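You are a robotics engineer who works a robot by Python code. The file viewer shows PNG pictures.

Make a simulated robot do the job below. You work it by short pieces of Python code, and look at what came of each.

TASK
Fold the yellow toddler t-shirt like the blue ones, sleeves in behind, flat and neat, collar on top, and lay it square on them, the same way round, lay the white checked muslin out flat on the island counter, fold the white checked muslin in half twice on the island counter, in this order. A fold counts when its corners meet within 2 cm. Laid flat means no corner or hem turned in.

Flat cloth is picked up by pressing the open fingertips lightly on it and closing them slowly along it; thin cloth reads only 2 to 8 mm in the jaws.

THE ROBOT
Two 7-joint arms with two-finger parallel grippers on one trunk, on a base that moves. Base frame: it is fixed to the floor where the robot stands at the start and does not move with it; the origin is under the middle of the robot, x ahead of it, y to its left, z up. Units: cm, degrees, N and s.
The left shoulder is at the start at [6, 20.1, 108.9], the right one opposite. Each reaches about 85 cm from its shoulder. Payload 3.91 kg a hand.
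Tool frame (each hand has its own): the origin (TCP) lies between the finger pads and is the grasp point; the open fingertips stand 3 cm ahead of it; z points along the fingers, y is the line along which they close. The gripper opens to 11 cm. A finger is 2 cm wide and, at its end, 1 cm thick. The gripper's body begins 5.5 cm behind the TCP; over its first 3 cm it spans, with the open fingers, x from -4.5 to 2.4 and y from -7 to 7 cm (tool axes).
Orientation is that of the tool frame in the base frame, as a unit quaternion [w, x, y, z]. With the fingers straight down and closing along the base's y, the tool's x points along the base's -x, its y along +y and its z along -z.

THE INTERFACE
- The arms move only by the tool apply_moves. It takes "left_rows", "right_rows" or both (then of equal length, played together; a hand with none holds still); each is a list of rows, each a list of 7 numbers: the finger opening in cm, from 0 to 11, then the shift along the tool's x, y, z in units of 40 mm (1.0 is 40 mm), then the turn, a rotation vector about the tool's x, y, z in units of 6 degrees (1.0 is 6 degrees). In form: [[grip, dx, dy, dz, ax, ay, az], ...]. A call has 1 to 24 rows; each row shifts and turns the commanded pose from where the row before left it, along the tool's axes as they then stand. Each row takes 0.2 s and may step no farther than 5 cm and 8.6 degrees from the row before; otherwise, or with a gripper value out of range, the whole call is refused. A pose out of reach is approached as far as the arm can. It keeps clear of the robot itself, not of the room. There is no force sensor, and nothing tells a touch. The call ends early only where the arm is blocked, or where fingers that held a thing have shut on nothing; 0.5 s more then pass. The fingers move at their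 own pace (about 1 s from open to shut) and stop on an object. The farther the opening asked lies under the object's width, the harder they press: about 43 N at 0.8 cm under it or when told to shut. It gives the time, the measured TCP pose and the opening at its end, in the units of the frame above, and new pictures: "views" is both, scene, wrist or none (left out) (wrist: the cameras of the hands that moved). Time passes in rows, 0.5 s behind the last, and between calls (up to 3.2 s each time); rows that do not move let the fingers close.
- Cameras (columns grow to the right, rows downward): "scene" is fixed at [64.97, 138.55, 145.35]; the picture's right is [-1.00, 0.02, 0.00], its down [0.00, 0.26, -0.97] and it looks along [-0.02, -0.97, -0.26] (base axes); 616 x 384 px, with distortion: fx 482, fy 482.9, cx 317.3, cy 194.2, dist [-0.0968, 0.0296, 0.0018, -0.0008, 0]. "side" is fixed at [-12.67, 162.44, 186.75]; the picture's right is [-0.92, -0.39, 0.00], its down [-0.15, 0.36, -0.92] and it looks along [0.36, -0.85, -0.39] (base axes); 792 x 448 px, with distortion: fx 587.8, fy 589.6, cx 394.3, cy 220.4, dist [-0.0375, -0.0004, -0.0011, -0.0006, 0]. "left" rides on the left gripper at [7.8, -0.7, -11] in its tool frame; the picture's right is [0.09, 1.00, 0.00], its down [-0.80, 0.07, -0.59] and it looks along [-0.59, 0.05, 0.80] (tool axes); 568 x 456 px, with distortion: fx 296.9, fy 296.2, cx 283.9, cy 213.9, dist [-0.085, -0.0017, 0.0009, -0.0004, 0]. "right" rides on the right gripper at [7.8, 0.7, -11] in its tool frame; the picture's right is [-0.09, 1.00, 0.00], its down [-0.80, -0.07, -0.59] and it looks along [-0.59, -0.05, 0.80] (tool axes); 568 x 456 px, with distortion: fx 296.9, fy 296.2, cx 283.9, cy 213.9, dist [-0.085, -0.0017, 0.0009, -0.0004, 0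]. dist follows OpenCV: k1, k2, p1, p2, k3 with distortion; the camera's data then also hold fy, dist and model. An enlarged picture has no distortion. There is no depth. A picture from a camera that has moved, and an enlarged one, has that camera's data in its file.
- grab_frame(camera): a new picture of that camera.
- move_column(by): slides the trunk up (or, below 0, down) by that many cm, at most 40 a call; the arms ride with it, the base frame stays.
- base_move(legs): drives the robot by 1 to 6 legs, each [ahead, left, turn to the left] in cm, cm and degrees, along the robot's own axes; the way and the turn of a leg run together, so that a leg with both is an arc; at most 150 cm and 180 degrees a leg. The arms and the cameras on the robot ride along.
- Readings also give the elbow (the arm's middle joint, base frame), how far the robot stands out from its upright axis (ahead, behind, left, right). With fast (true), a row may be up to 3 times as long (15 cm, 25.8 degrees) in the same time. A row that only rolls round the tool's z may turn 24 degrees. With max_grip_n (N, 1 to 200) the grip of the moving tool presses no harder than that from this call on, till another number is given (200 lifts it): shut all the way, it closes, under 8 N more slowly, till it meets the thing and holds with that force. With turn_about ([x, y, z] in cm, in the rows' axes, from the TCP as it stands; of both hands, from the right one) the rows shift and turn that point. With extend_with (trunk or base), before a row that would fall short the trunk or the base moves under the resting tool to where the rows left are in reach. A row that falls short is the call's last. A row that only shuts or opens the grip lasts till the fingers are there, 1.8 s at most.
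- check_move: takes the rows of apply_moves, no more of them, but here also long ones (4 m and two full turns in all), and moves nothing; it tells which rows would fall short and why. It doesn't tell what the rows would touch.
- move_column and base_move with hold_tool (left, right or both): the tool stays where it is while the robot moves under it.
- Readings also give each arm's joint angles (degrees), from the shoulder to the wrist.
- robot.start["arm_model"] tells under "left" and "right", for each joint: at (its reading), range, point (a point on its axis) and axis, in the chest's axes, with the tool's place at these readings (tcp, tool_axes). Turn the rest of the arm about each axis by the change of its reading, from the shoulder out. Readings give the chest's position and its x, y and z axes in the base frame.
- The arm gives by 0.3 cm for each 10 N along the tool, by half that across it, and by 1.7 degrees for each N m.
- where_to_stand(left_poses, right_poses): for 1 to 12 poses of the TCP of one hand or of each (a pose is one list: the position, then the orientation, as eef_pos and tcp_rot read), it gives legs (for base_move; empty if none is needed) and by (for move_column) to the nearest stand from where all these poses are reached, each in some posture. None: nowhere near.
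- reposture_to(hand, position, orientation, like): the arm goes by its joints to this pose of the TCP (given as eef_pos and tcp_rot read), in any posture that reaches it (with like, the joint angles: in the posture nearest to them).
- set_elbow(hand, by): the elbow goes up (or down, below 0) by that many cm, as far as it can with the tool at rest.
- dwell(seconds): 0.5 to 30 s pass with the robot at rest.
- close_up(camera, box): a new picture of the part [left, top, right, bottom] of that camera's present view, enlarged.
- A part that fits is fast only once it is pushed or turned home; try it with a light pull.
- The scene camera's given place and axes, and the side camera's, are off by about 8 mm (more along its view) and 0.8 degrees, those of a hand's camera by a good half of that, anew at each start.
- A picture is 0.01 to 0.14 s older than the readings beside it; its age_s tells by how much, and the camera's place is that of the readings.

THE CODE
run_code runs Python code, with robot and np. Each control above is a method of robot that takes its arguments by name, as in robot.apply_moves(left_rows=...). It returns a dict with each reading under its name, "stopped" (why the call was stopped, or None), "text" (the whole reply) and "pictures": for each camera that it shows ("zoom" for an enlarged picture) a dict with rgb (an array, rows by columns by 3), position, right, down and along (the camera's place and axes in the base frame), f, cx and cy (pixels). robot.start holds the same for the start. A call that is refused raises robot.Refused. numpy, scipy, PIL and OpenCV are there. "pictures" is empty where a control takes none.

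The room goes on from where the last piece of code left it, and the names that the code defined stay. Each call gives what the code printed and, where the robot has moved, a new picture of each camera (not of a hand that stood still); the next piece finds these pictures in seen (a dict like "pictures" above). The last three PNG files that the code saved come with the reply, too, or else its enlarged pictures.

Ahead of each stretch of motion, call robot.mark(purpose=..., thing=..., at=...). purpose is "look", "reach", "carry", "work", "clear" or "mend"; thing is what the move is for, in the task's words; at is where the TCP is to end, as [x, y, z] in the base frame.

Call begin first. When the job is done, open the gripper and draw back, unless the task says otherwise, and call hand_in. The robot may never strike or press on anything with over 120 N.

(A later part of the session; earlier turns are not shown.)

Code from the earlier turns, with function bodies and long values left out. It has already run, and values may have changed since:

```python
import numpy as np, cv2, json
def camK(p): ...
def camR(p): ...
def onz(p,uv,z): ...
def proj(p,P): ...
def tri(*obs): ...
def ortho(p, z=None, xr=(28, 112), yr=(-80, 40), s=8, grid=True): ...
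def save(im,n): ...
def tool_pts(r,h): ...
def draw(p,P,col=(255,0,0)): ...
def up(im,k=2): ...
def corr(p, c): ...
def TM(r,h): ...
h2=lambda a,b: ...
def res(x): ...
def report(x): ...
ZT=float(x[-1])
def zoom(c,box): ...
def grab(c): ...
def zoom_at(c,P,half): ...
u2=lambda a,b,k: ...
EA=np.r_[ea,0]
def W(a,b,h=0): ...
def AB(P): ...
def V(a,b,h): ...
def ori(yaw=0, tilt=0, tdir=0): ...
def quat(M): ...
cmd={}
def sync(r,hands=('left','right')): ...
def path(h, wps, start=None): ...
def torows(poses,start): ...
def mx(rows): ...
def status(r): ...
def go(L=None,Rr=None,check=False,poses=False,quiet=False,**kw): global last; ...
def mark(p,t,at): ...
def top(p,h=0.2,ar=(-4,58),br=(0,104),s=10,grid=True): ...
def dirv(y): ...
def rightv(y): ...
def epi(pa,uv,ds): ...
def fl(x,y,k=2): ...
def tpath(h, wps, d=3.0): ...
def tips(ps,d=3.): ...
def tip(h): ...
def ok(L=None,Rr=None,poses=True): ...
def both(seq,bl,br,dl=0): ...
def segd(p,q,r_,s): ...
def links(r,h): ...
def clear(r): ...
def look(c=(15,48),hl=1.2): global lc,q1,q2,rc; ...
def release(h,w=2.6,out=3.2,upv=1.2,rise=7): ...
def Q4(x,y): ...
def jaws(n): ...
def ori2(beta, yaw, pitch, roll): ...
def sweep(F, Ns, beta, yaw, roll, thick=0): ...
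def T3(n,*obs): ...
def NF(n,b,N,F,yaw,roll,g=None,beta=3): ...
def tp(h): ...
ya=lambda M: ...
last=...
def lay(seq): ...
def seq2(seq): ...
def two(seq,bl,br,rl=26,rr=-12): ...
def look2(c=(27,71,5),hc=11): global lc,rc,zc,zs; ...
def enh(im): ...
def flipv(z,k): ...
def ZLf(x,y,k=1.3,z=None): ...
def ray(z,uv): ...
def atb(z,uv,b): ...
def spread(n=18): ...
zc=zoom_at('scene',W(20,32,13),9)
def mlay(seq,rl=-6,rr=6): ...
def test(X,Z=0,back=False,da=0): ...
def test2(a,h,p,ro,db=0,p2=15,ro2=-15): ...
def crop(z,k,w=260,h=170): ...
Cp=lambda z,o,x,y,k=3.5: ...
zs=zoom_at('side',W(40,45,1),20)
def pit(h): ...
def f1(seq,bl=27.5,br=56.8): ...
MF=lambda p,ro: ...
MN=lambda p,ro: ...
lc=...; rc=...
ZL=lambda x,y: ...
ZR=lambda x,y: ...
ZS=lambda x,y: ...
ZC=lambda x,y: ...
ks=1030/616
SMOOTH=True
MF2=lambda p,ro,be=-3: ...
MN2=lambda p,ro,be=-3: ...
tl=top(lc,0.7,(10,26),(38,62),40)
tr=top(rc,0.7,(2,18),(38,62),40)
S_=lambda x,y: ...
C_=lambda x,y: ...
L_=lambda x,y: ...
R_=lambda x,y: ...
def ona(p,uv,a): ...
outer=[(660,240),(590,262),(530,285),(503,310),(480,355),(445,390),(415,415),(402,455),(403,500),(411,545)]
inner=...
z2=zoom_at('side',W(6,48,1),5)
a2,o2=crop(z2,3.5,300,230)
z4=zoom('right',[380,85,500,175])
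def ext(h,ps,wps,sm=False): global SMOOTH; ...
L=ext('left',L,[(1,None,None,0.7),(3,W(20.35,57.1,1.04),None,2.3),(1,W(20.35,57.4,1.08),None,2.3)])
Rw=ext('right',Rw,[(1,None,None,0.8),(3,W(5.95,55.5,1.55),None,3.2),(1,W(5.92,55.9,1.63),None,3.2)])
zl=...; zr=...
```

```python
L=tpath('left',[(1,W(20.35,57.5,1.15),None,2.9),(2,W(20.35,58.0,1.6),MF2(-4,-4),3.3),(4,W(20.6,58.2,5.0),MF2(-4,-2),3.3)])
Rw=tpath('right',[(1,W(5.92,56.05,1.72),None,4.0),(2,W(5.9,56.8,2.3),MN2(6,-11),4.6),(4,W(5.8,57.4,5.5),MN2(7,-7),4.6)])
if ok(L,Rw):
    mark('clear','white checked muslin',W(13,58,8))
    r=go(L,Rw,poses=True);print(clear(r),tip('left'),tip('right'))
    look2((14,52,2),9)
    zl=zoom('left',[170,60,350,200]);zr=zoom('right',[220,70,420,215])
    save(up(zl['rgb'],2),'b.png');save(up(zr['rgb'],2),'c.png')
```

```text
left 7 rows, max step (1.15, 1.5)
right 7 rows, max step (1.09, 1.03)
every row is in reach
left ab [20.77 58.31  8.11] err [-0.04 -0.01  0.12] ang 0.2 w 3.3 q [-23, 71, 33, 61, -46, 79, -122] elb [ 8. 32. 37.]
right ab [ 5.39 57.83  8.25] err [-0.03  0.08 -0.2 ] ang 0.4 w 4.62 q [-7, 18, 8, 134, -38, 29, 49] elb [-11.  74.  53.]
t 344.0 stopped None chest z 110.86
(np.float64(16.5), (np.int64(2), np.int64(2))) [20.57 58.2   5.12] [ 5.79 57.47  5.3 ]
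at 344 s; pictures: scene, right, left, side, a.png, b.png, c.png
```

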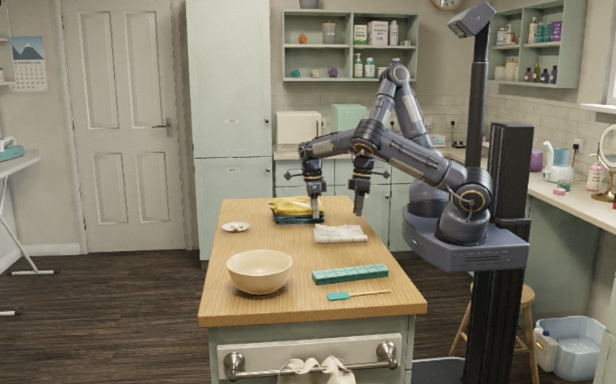

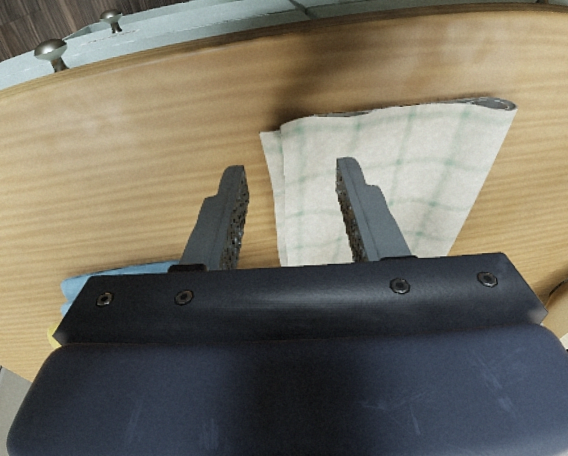

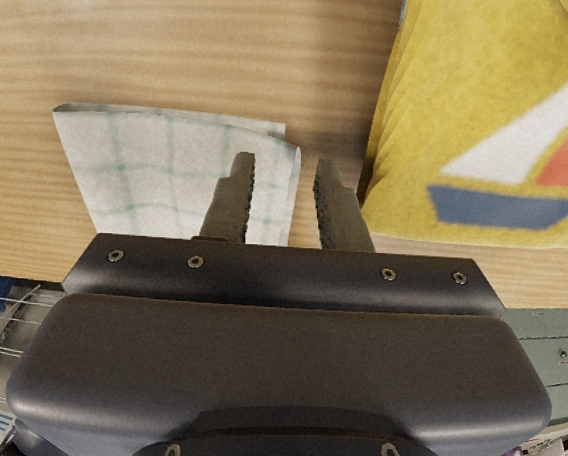

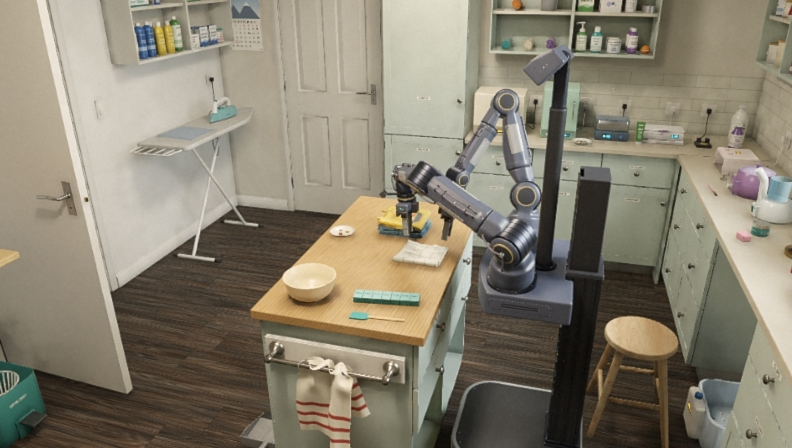

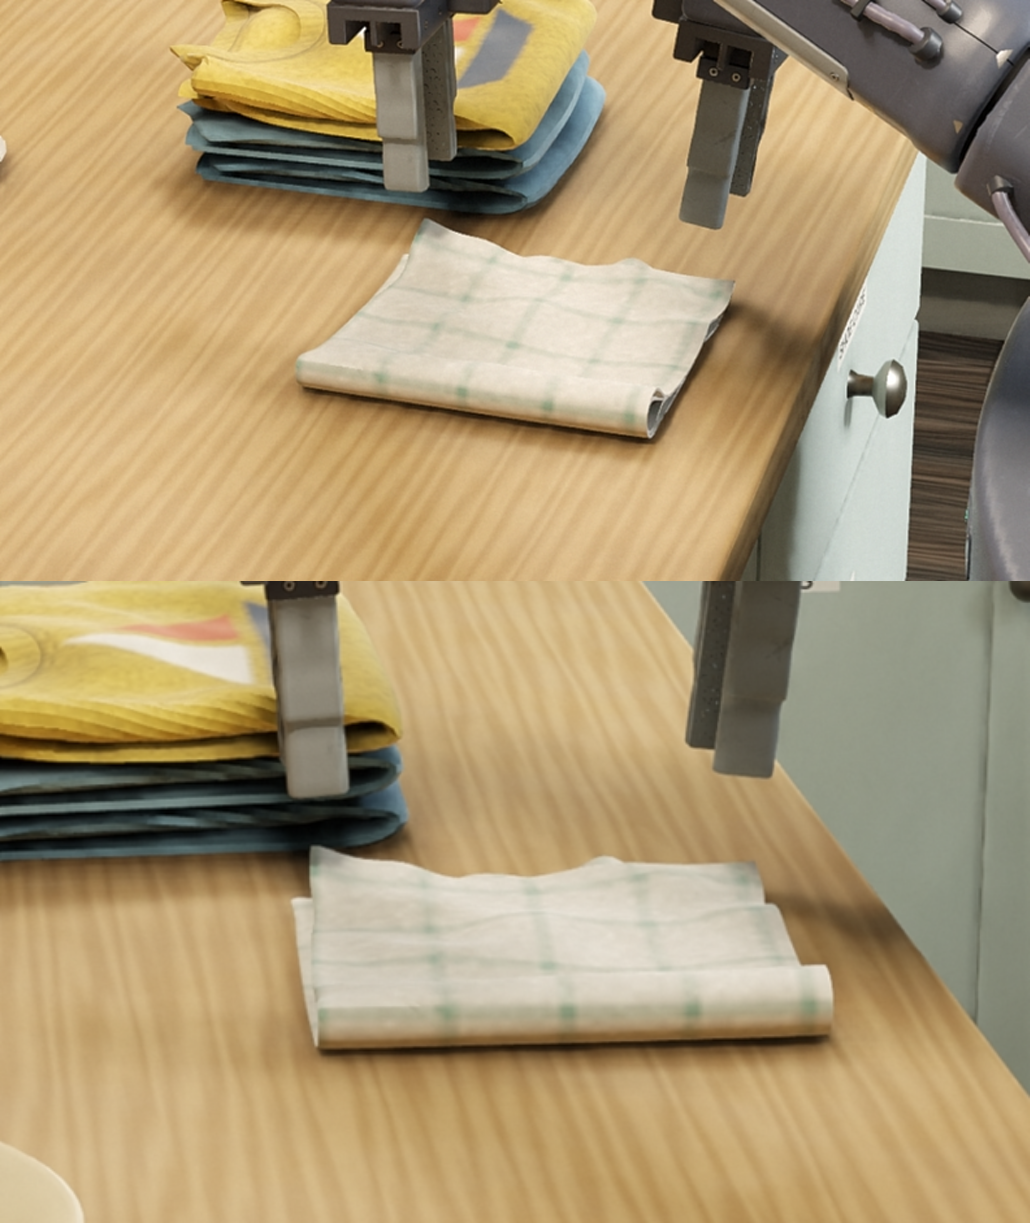

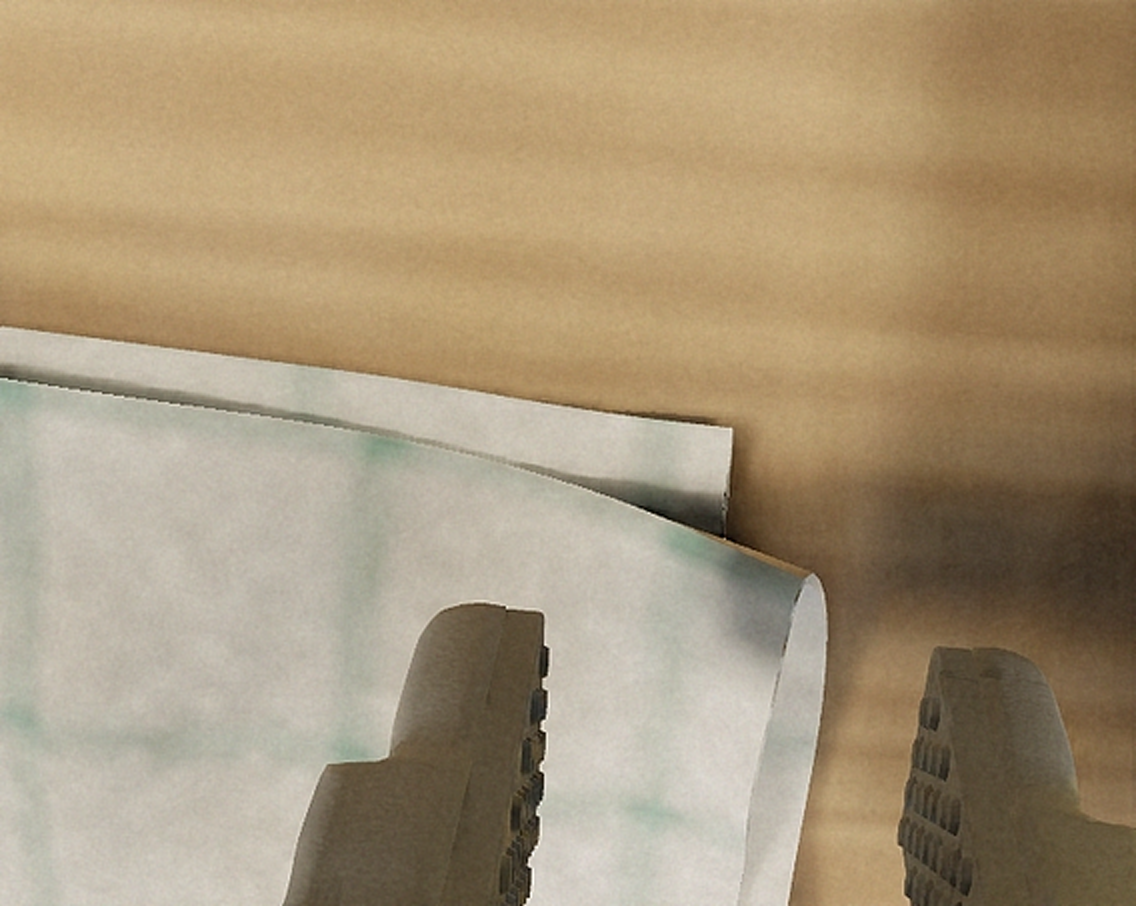

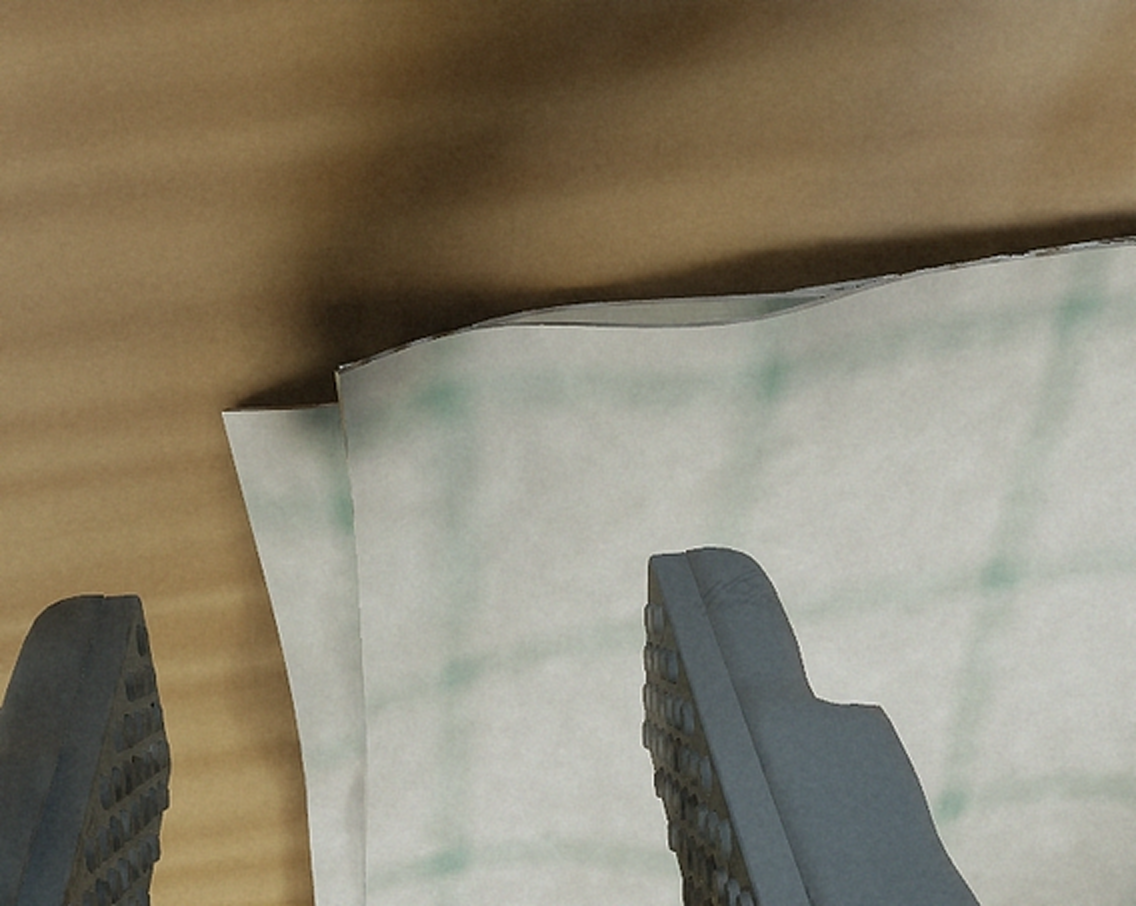

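```python
S_=lambda x,y:(zs,u2(x,y,1.3));C_=lambda x,y:(zc,u2(x,y-582,ks));L_=lambda x,y:(zl,u2(x,y,2));R_=lambda x,y:(zr,u2(x,y,2))
G=T3('G',C_(293,899),L_(733,429),S_(404,254))
F=T3('F',C_(312,846),L_(812,574),S_(425,219))
print(np.linalg.norm(F-G))
Rr_=T3('R',C_(754,863),R_(222,412),S_(735,282))
z1=zoom_at('side',W(6,55,1),4);z2=zoom_at('scene',W(6,55,1),4)
a1,o1=crop(z1,6,170,110);a2,o2=crop(z2,6,170,110)
save(np.vstack([enh(a1),enh(a2)]),'a.png')
z5=zoom('right',[245,95,340,171]);save(up(z5['rgb'],2),'b.png')
print([ (h,AB(onz(zr,u2(337,371,2),ZT+h))) for h in (.5,1.,1.5)])
```

```text
G [21.33 58.14  0.42] [0.1, 0.04, 0.1]
F [20.51 59.05  2.05] [0.11, 0.04, 0.11]
2.0398529358755195
R [ 4.74 58.6   1.  ] [0.4, 0.38, 0.24]
[(0.5, array([ 5.12, 57.42,  0.5 ])), (1.0, array([ 4.86, 57.45,  1.  ])), (1.5, array([ 4.61, 57.48,  1.5 ]))]
at 344 s; pictures: a.png, b.png
```

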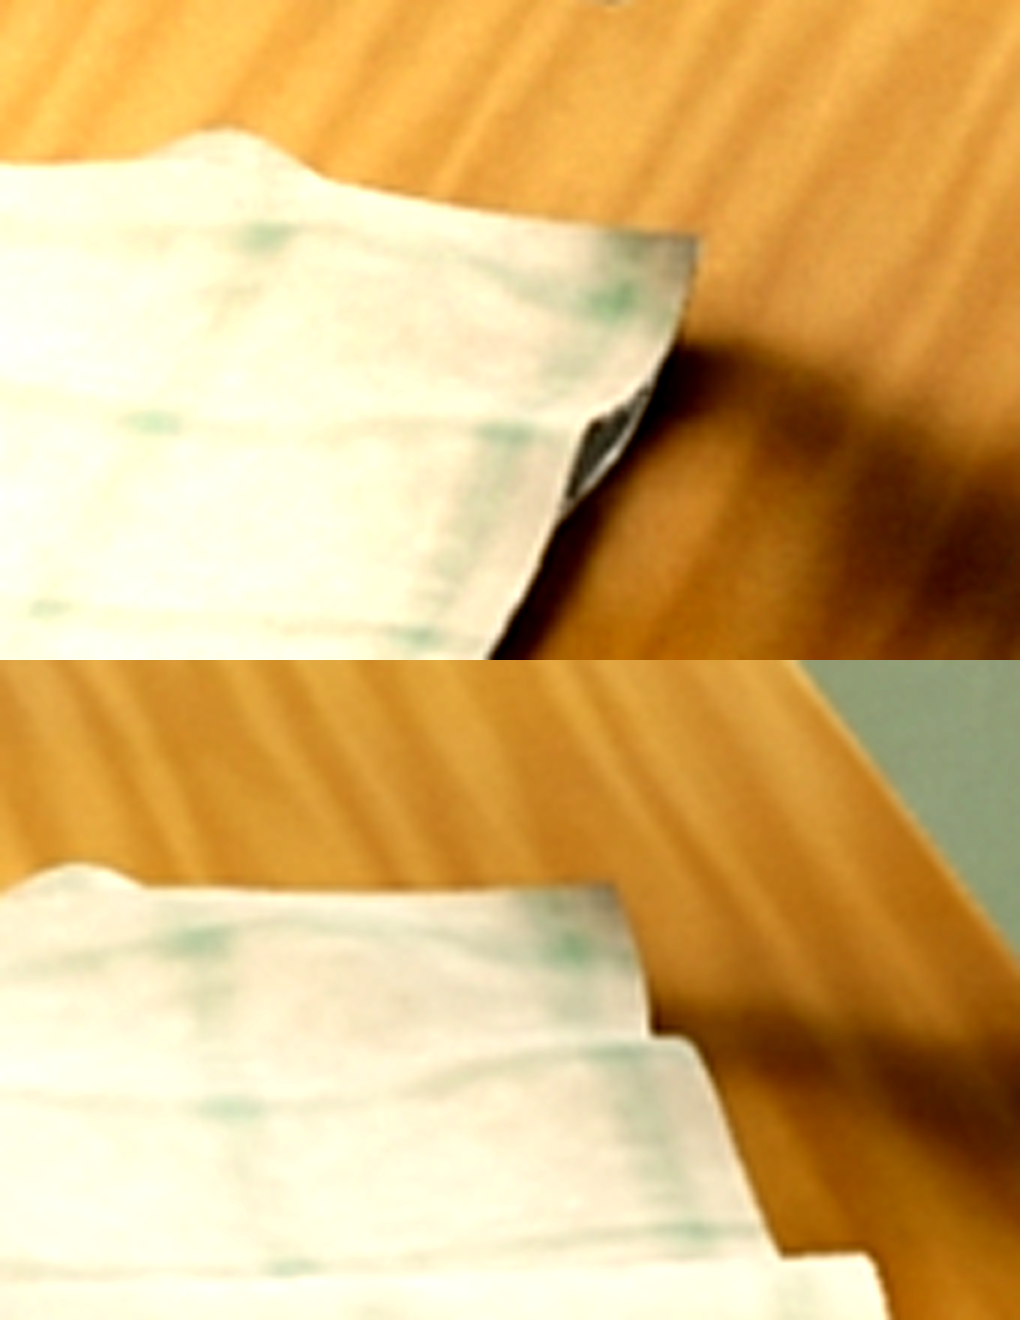

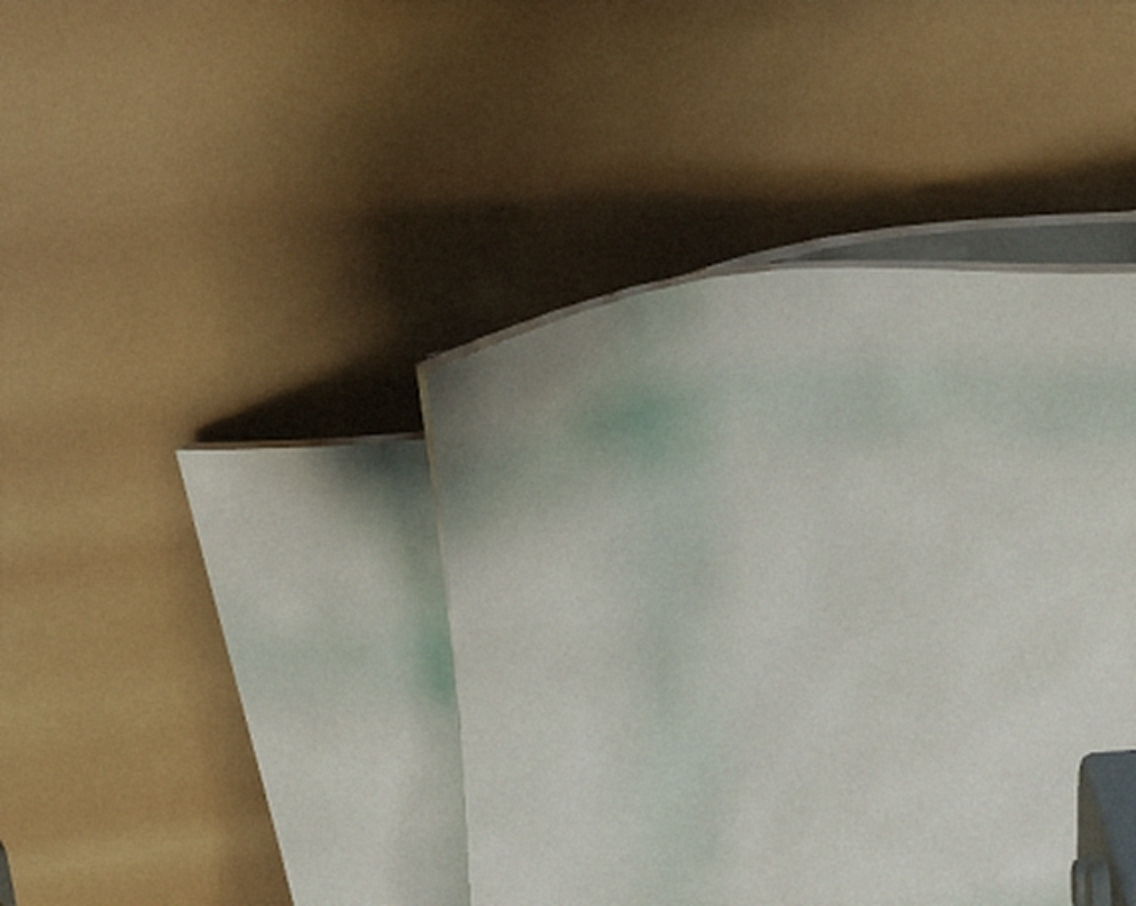

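```python
T3('S',C_(754,863),R_(337,371),S_(735,282))
for h in(.2,.5,1.):print('R',AB(onz(zr,u2(222,412,2),ZT+h)))
zq=zoom('right',[220,95,420,240])
p1,M1=TM(last,'right');M0=MN2(6,-13);p0=W(5.56,56.62,4.34);Rt=M0@M1.T
zo=dict(zq);zo['position']=p0+Rt@(np.array(zq['position'])-p1)
for k in('right','down','along'):zo[k]=Rt@np.array(zq[k])
print('P old',[AB(onz(zo,u2(226,428,2),ZT+h)) for h in(.1,.3)])
print('Q old',[ona(zo,u2(285,510,2),a) for a in(4.8,5.2)])
print('S old',[ona(zo,u2(371,487,2),a) for a in(4.6,5.0)])
print('R old',[ona(zo,u2(232,592,2),a) for a in(5.0,5.5)])
tl=top(lc,0.7,(12,26),(38,62),40);tr=top(rc,0.7,(2,16),(38,62),40)
save(np.vstack([tl,tr]),'a.png')
```

```text
S [ 4.63 57.45  1.37] [0.05, 0.04, 0.04]
R [ 5.53 58.81  0.2 ]
R [ 5.37 58.8   0.5 ]
R [ 5.11 58.79  1.  ]
P old [array([ 5.29, 57.34,  0.1 ]), array([ 5.16, 57.35,  0.3 ])]
Q old [array([ 4.8 , 57.13,  2.36]), array([ 5.2 , 57.07,  1.79])]
S old [array([ 4.6 , 56.4 ,  2.61]), array([ 5.  , 56.31,  2.03])]
R old [array([ 5.  , 57.75,  3.05]), array([ 5.5 , 57.72,  2.39])]
at 344 s; pictures: a.png
```

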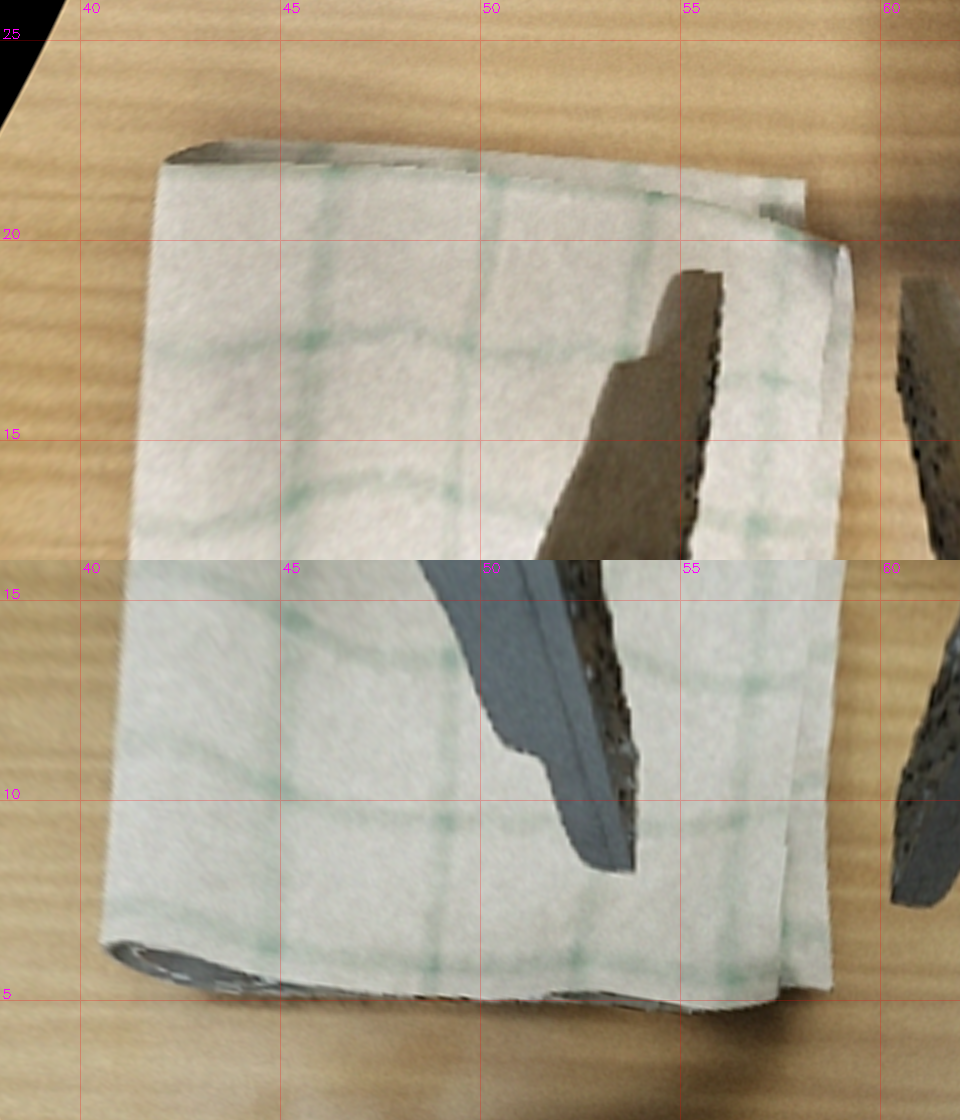

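```python
L=tpath('left',[(3,W(20.6,58.6,3.2),MF2(-2,-1),0.),(3,W(20.8,59.0,1.4),MF2(0,0),0.),(2,W(20.8,59.1,0.42),None,0.),(2,None,None,0.)])
Rw=tpath('right',[(6,W(5.7,57.8,3.2),MN2(18,-4),0.),(4,None,None,0.)])
if ok(L,Rw):
    mark('work','white checked muslin',W(20.8,59.1,3.5))
    r=go(L,Rw,poses=True);print(clear(r),tip('left'),tip('right'))
    zr0=zr
    look2((14,55,2),9)
    zl=zoom('left',[190,100,350,228]);zr=zoom('right',[230,95,370,207])
    save(up(zl['rgb'],2),'b.png');save(up(zr['rgb'],2),'c.png')
```

```text
left 10 rows, max step (0.75, 0.75)
right 10 rows, max step (0.59, 1.9)
every row is in reach
left ab [20.76 59.1   3.69] err [-0.04  0.    0.27] ang 0.3 w 0.0 q [-23, 73, 31, 65, -49, 69, -118] elb [ 8. 33. 36.]
right ab [ 4.68 57.98  5.84] err [-0.08  0.02 -0.21] ang 0.5 w 0.0 q [-27, 22, -10, 143, -85, 17, 100] elb [-10.  70.  53.]
t 346.3 stopped None chest z 110.8
(np.float64(17.9), (np.int64(2), np.int64(2))) [20.75 59.09  0.69] [ 5.64 57.82  3.  ]
at 346 s; pictures: scene, right, left, side, a.png, b.png, c.png
```

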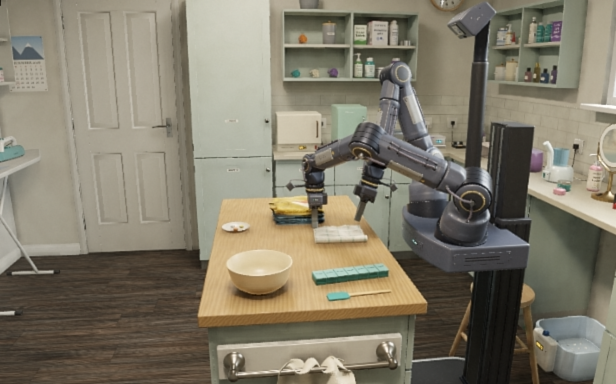

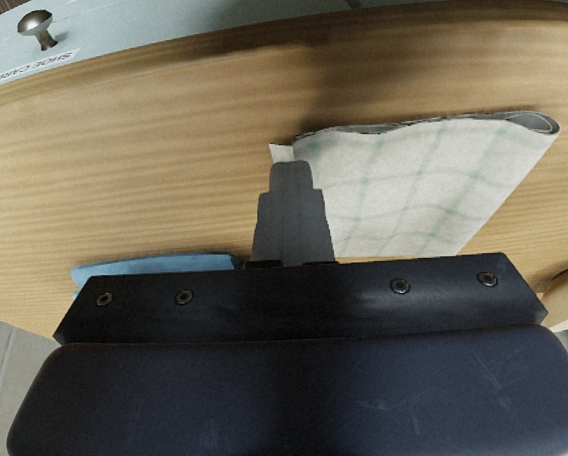

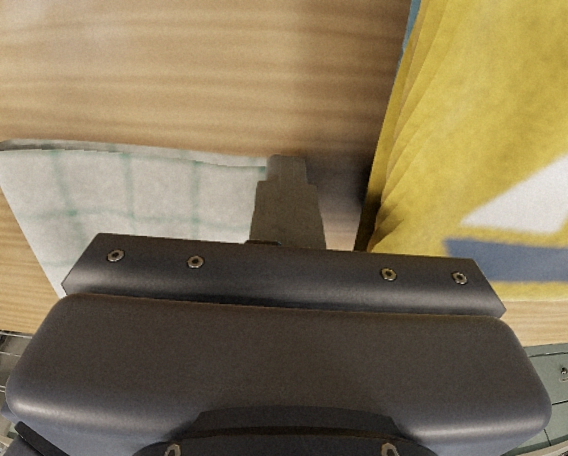

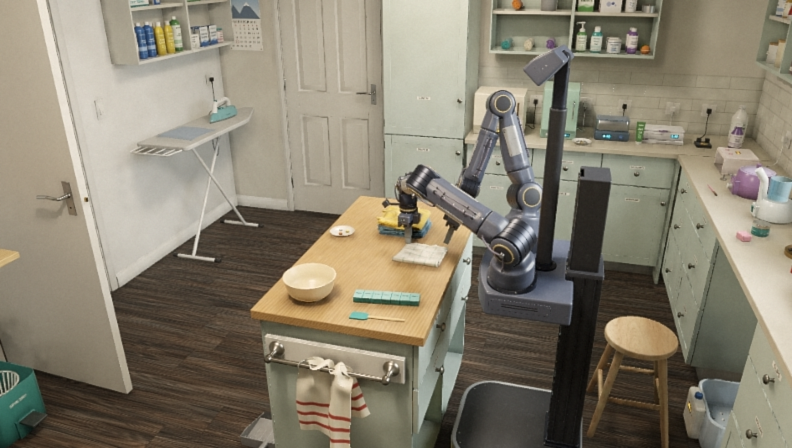

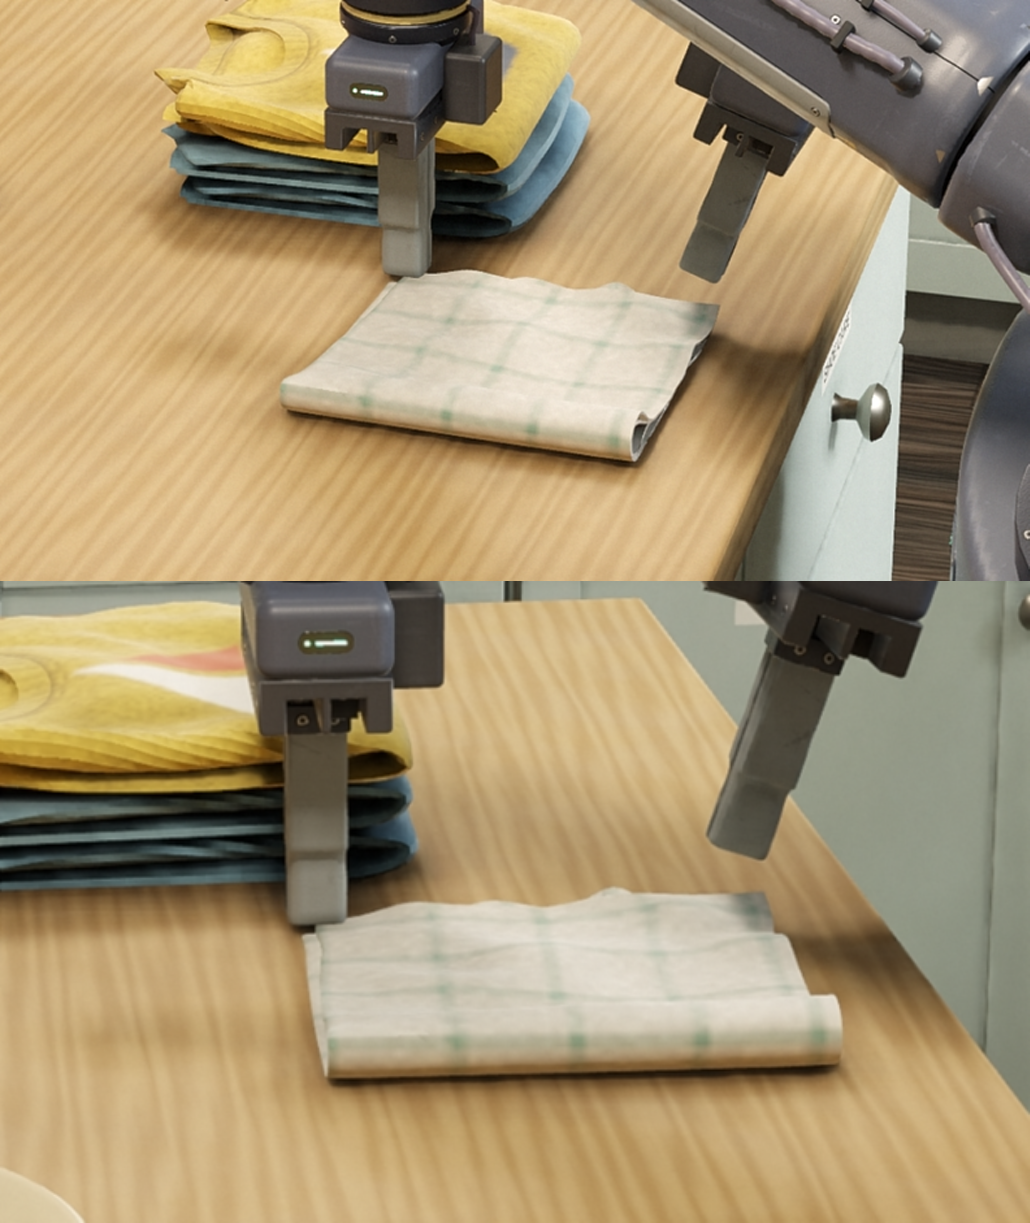

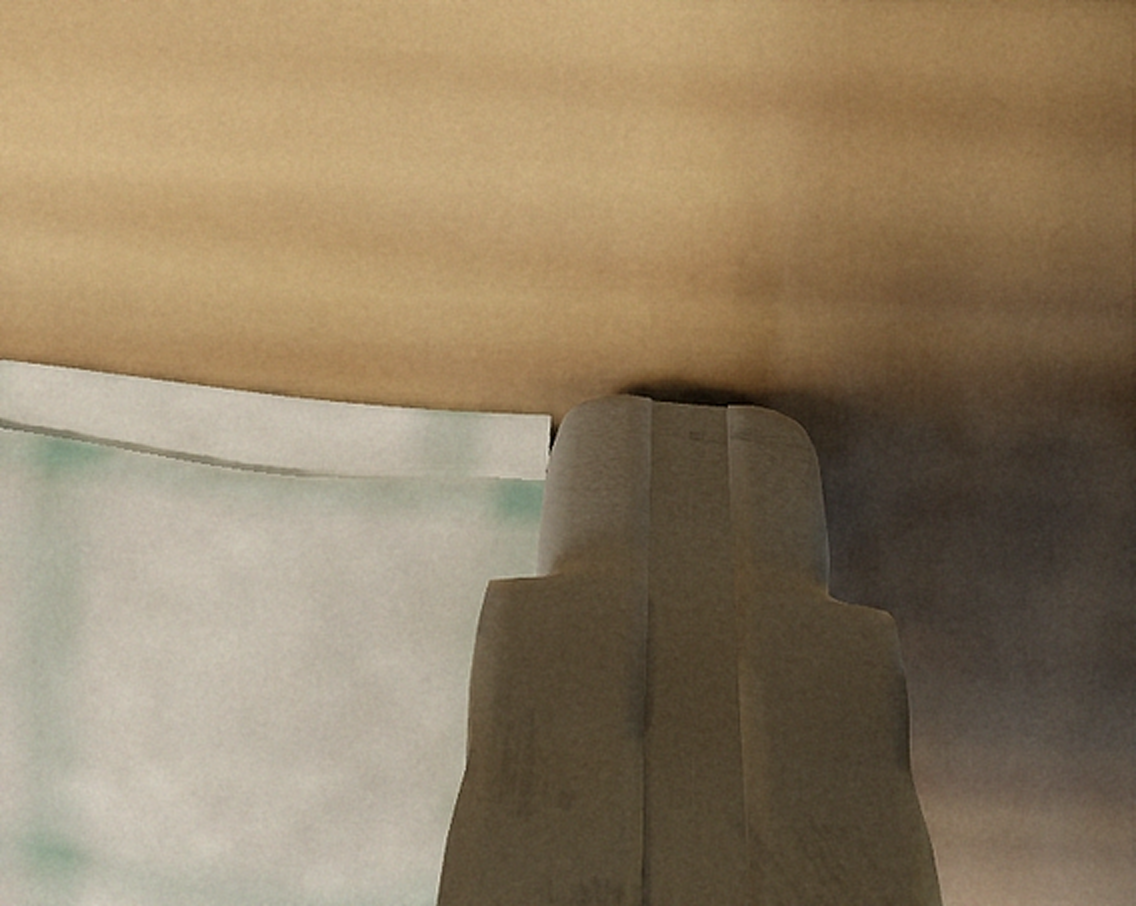

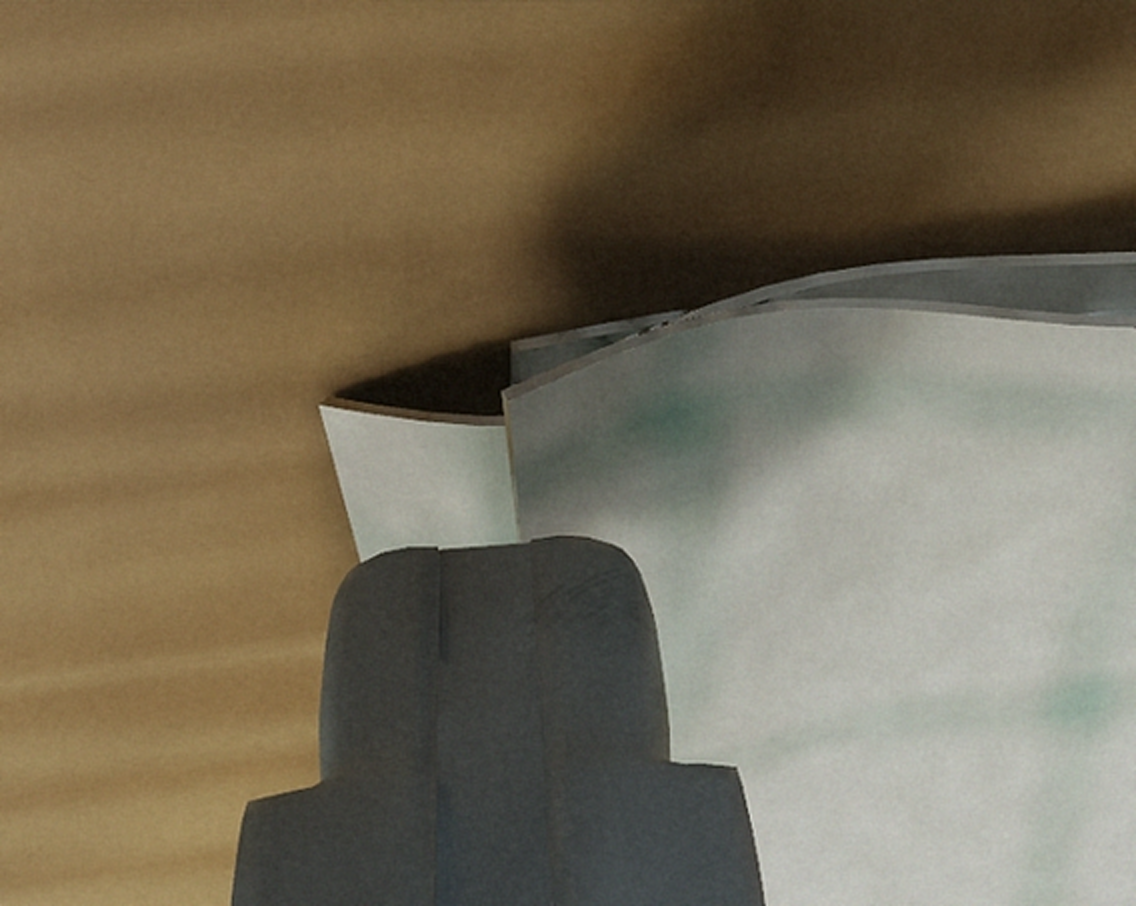

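```python
Rn=T3('R',(zr0,u2(222,412,2)),(zr,u2(320,404,2)))
Sn=T3('S',(zr0,u2(337,371,2)),(zr,u2(502,392,2)))
Pn=onz(zr,u2(512,343,2),ZT+.2);print('P',AB(Pn));Rn2=onz(zr,u2(320,404,2),ZT+.2);print('R',AB(Rn2))
print(np.linalg.norm(Rn-Pn),np.linalg.norm(Rn2-Pn),np.linalg.norm(Sn-Pn),np.linalg.norm(Sn-Rn2))
z5=zoom('right',[262,112,357,188]);im=z5['rgb'].astype(np.float32);im=np.clip((im/255)**.6*300,0,255).astype(np.uint8);save(up(im[60:300,100:460],3),'b.png')
```

```text
R [ 5.56 58.8   0.13] [0.0, 0.0]
S [ 4.75 57.48  1.23] [0.02, 0.02]
P [ 5.21 57.36  0.2 ]
R [ 5.5 58.8  0.2]
1.4892042635589815 1.4698429688631252 1.1367308681408248 1.8346344105854213
at 346 s; pictures: b.png
```

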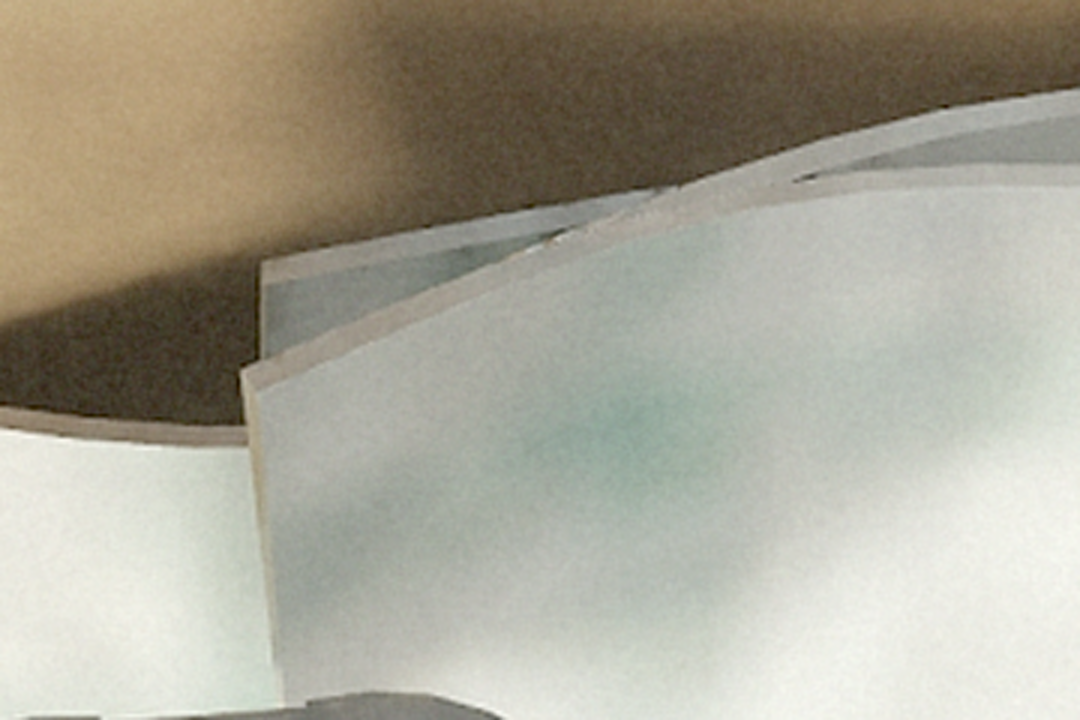

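```python
Rw=tpath('right',[(3,W(5.2,57.1,2.2),MN2(7,-1),0.),(3,W(5.2,57.1,0.75),MN2(2,0),0.),(2,None,None,0.),(2,W(5.2,57.15,1.8),MN2(5,0),0.),(3,W(5.4,57.6,4.2),MN2(14,-2),0.)])
L=tpath('left',[(7,None,None,0.),(2,W(20.8,59.1,1.6),None,0.),(4,W(20.2,58.8,5.5),MF2(-5,0),0.)])
if ok(L,Rw):
    mark('work','white checked muslin',W(5.2,57.1,3.8))
    r=go(L,Rw,poses=True);print(clear(r),tip('left'),tip('right'))
    look2((14,55,2),9)
    zl=zoom('left',[190,80,350,208]);zr=zoom('right',[230,95,370,207])
    save(up(zl['rgb'],2),'b.png');save(up(zr['rgb'],2),'c.png')
```

```text
left 13 rows, max step (1.31, 1.25)
right 13 rows, max step (1.02, 3.8)
every row is in reach
left ab [20.38 58.87  8.6 ] err [-0.08  0.05  0.11] ang 0.3 w 0.0 q [-23, 71, 33, 61, -44, 78, -122] elb [ 8. 32. 37.]
right ab [ 4.53 57.68  6.93] err [-0.14  0.01 -0.18] ang 0.3 w 0.0 q [-25, 20, -6, 140, -61, 23, 78] elb [-11.  71.  54.]
t 349.4 stopped None chest z 110.83
(np.float64(17.8), (np.int64(2), np.int64(2))) [20.12 58.84  5.61] [ 5.27 57.61  4.02]
at 349 s; pictures: scene, right, left, side, a.png, b.png, c.png
```

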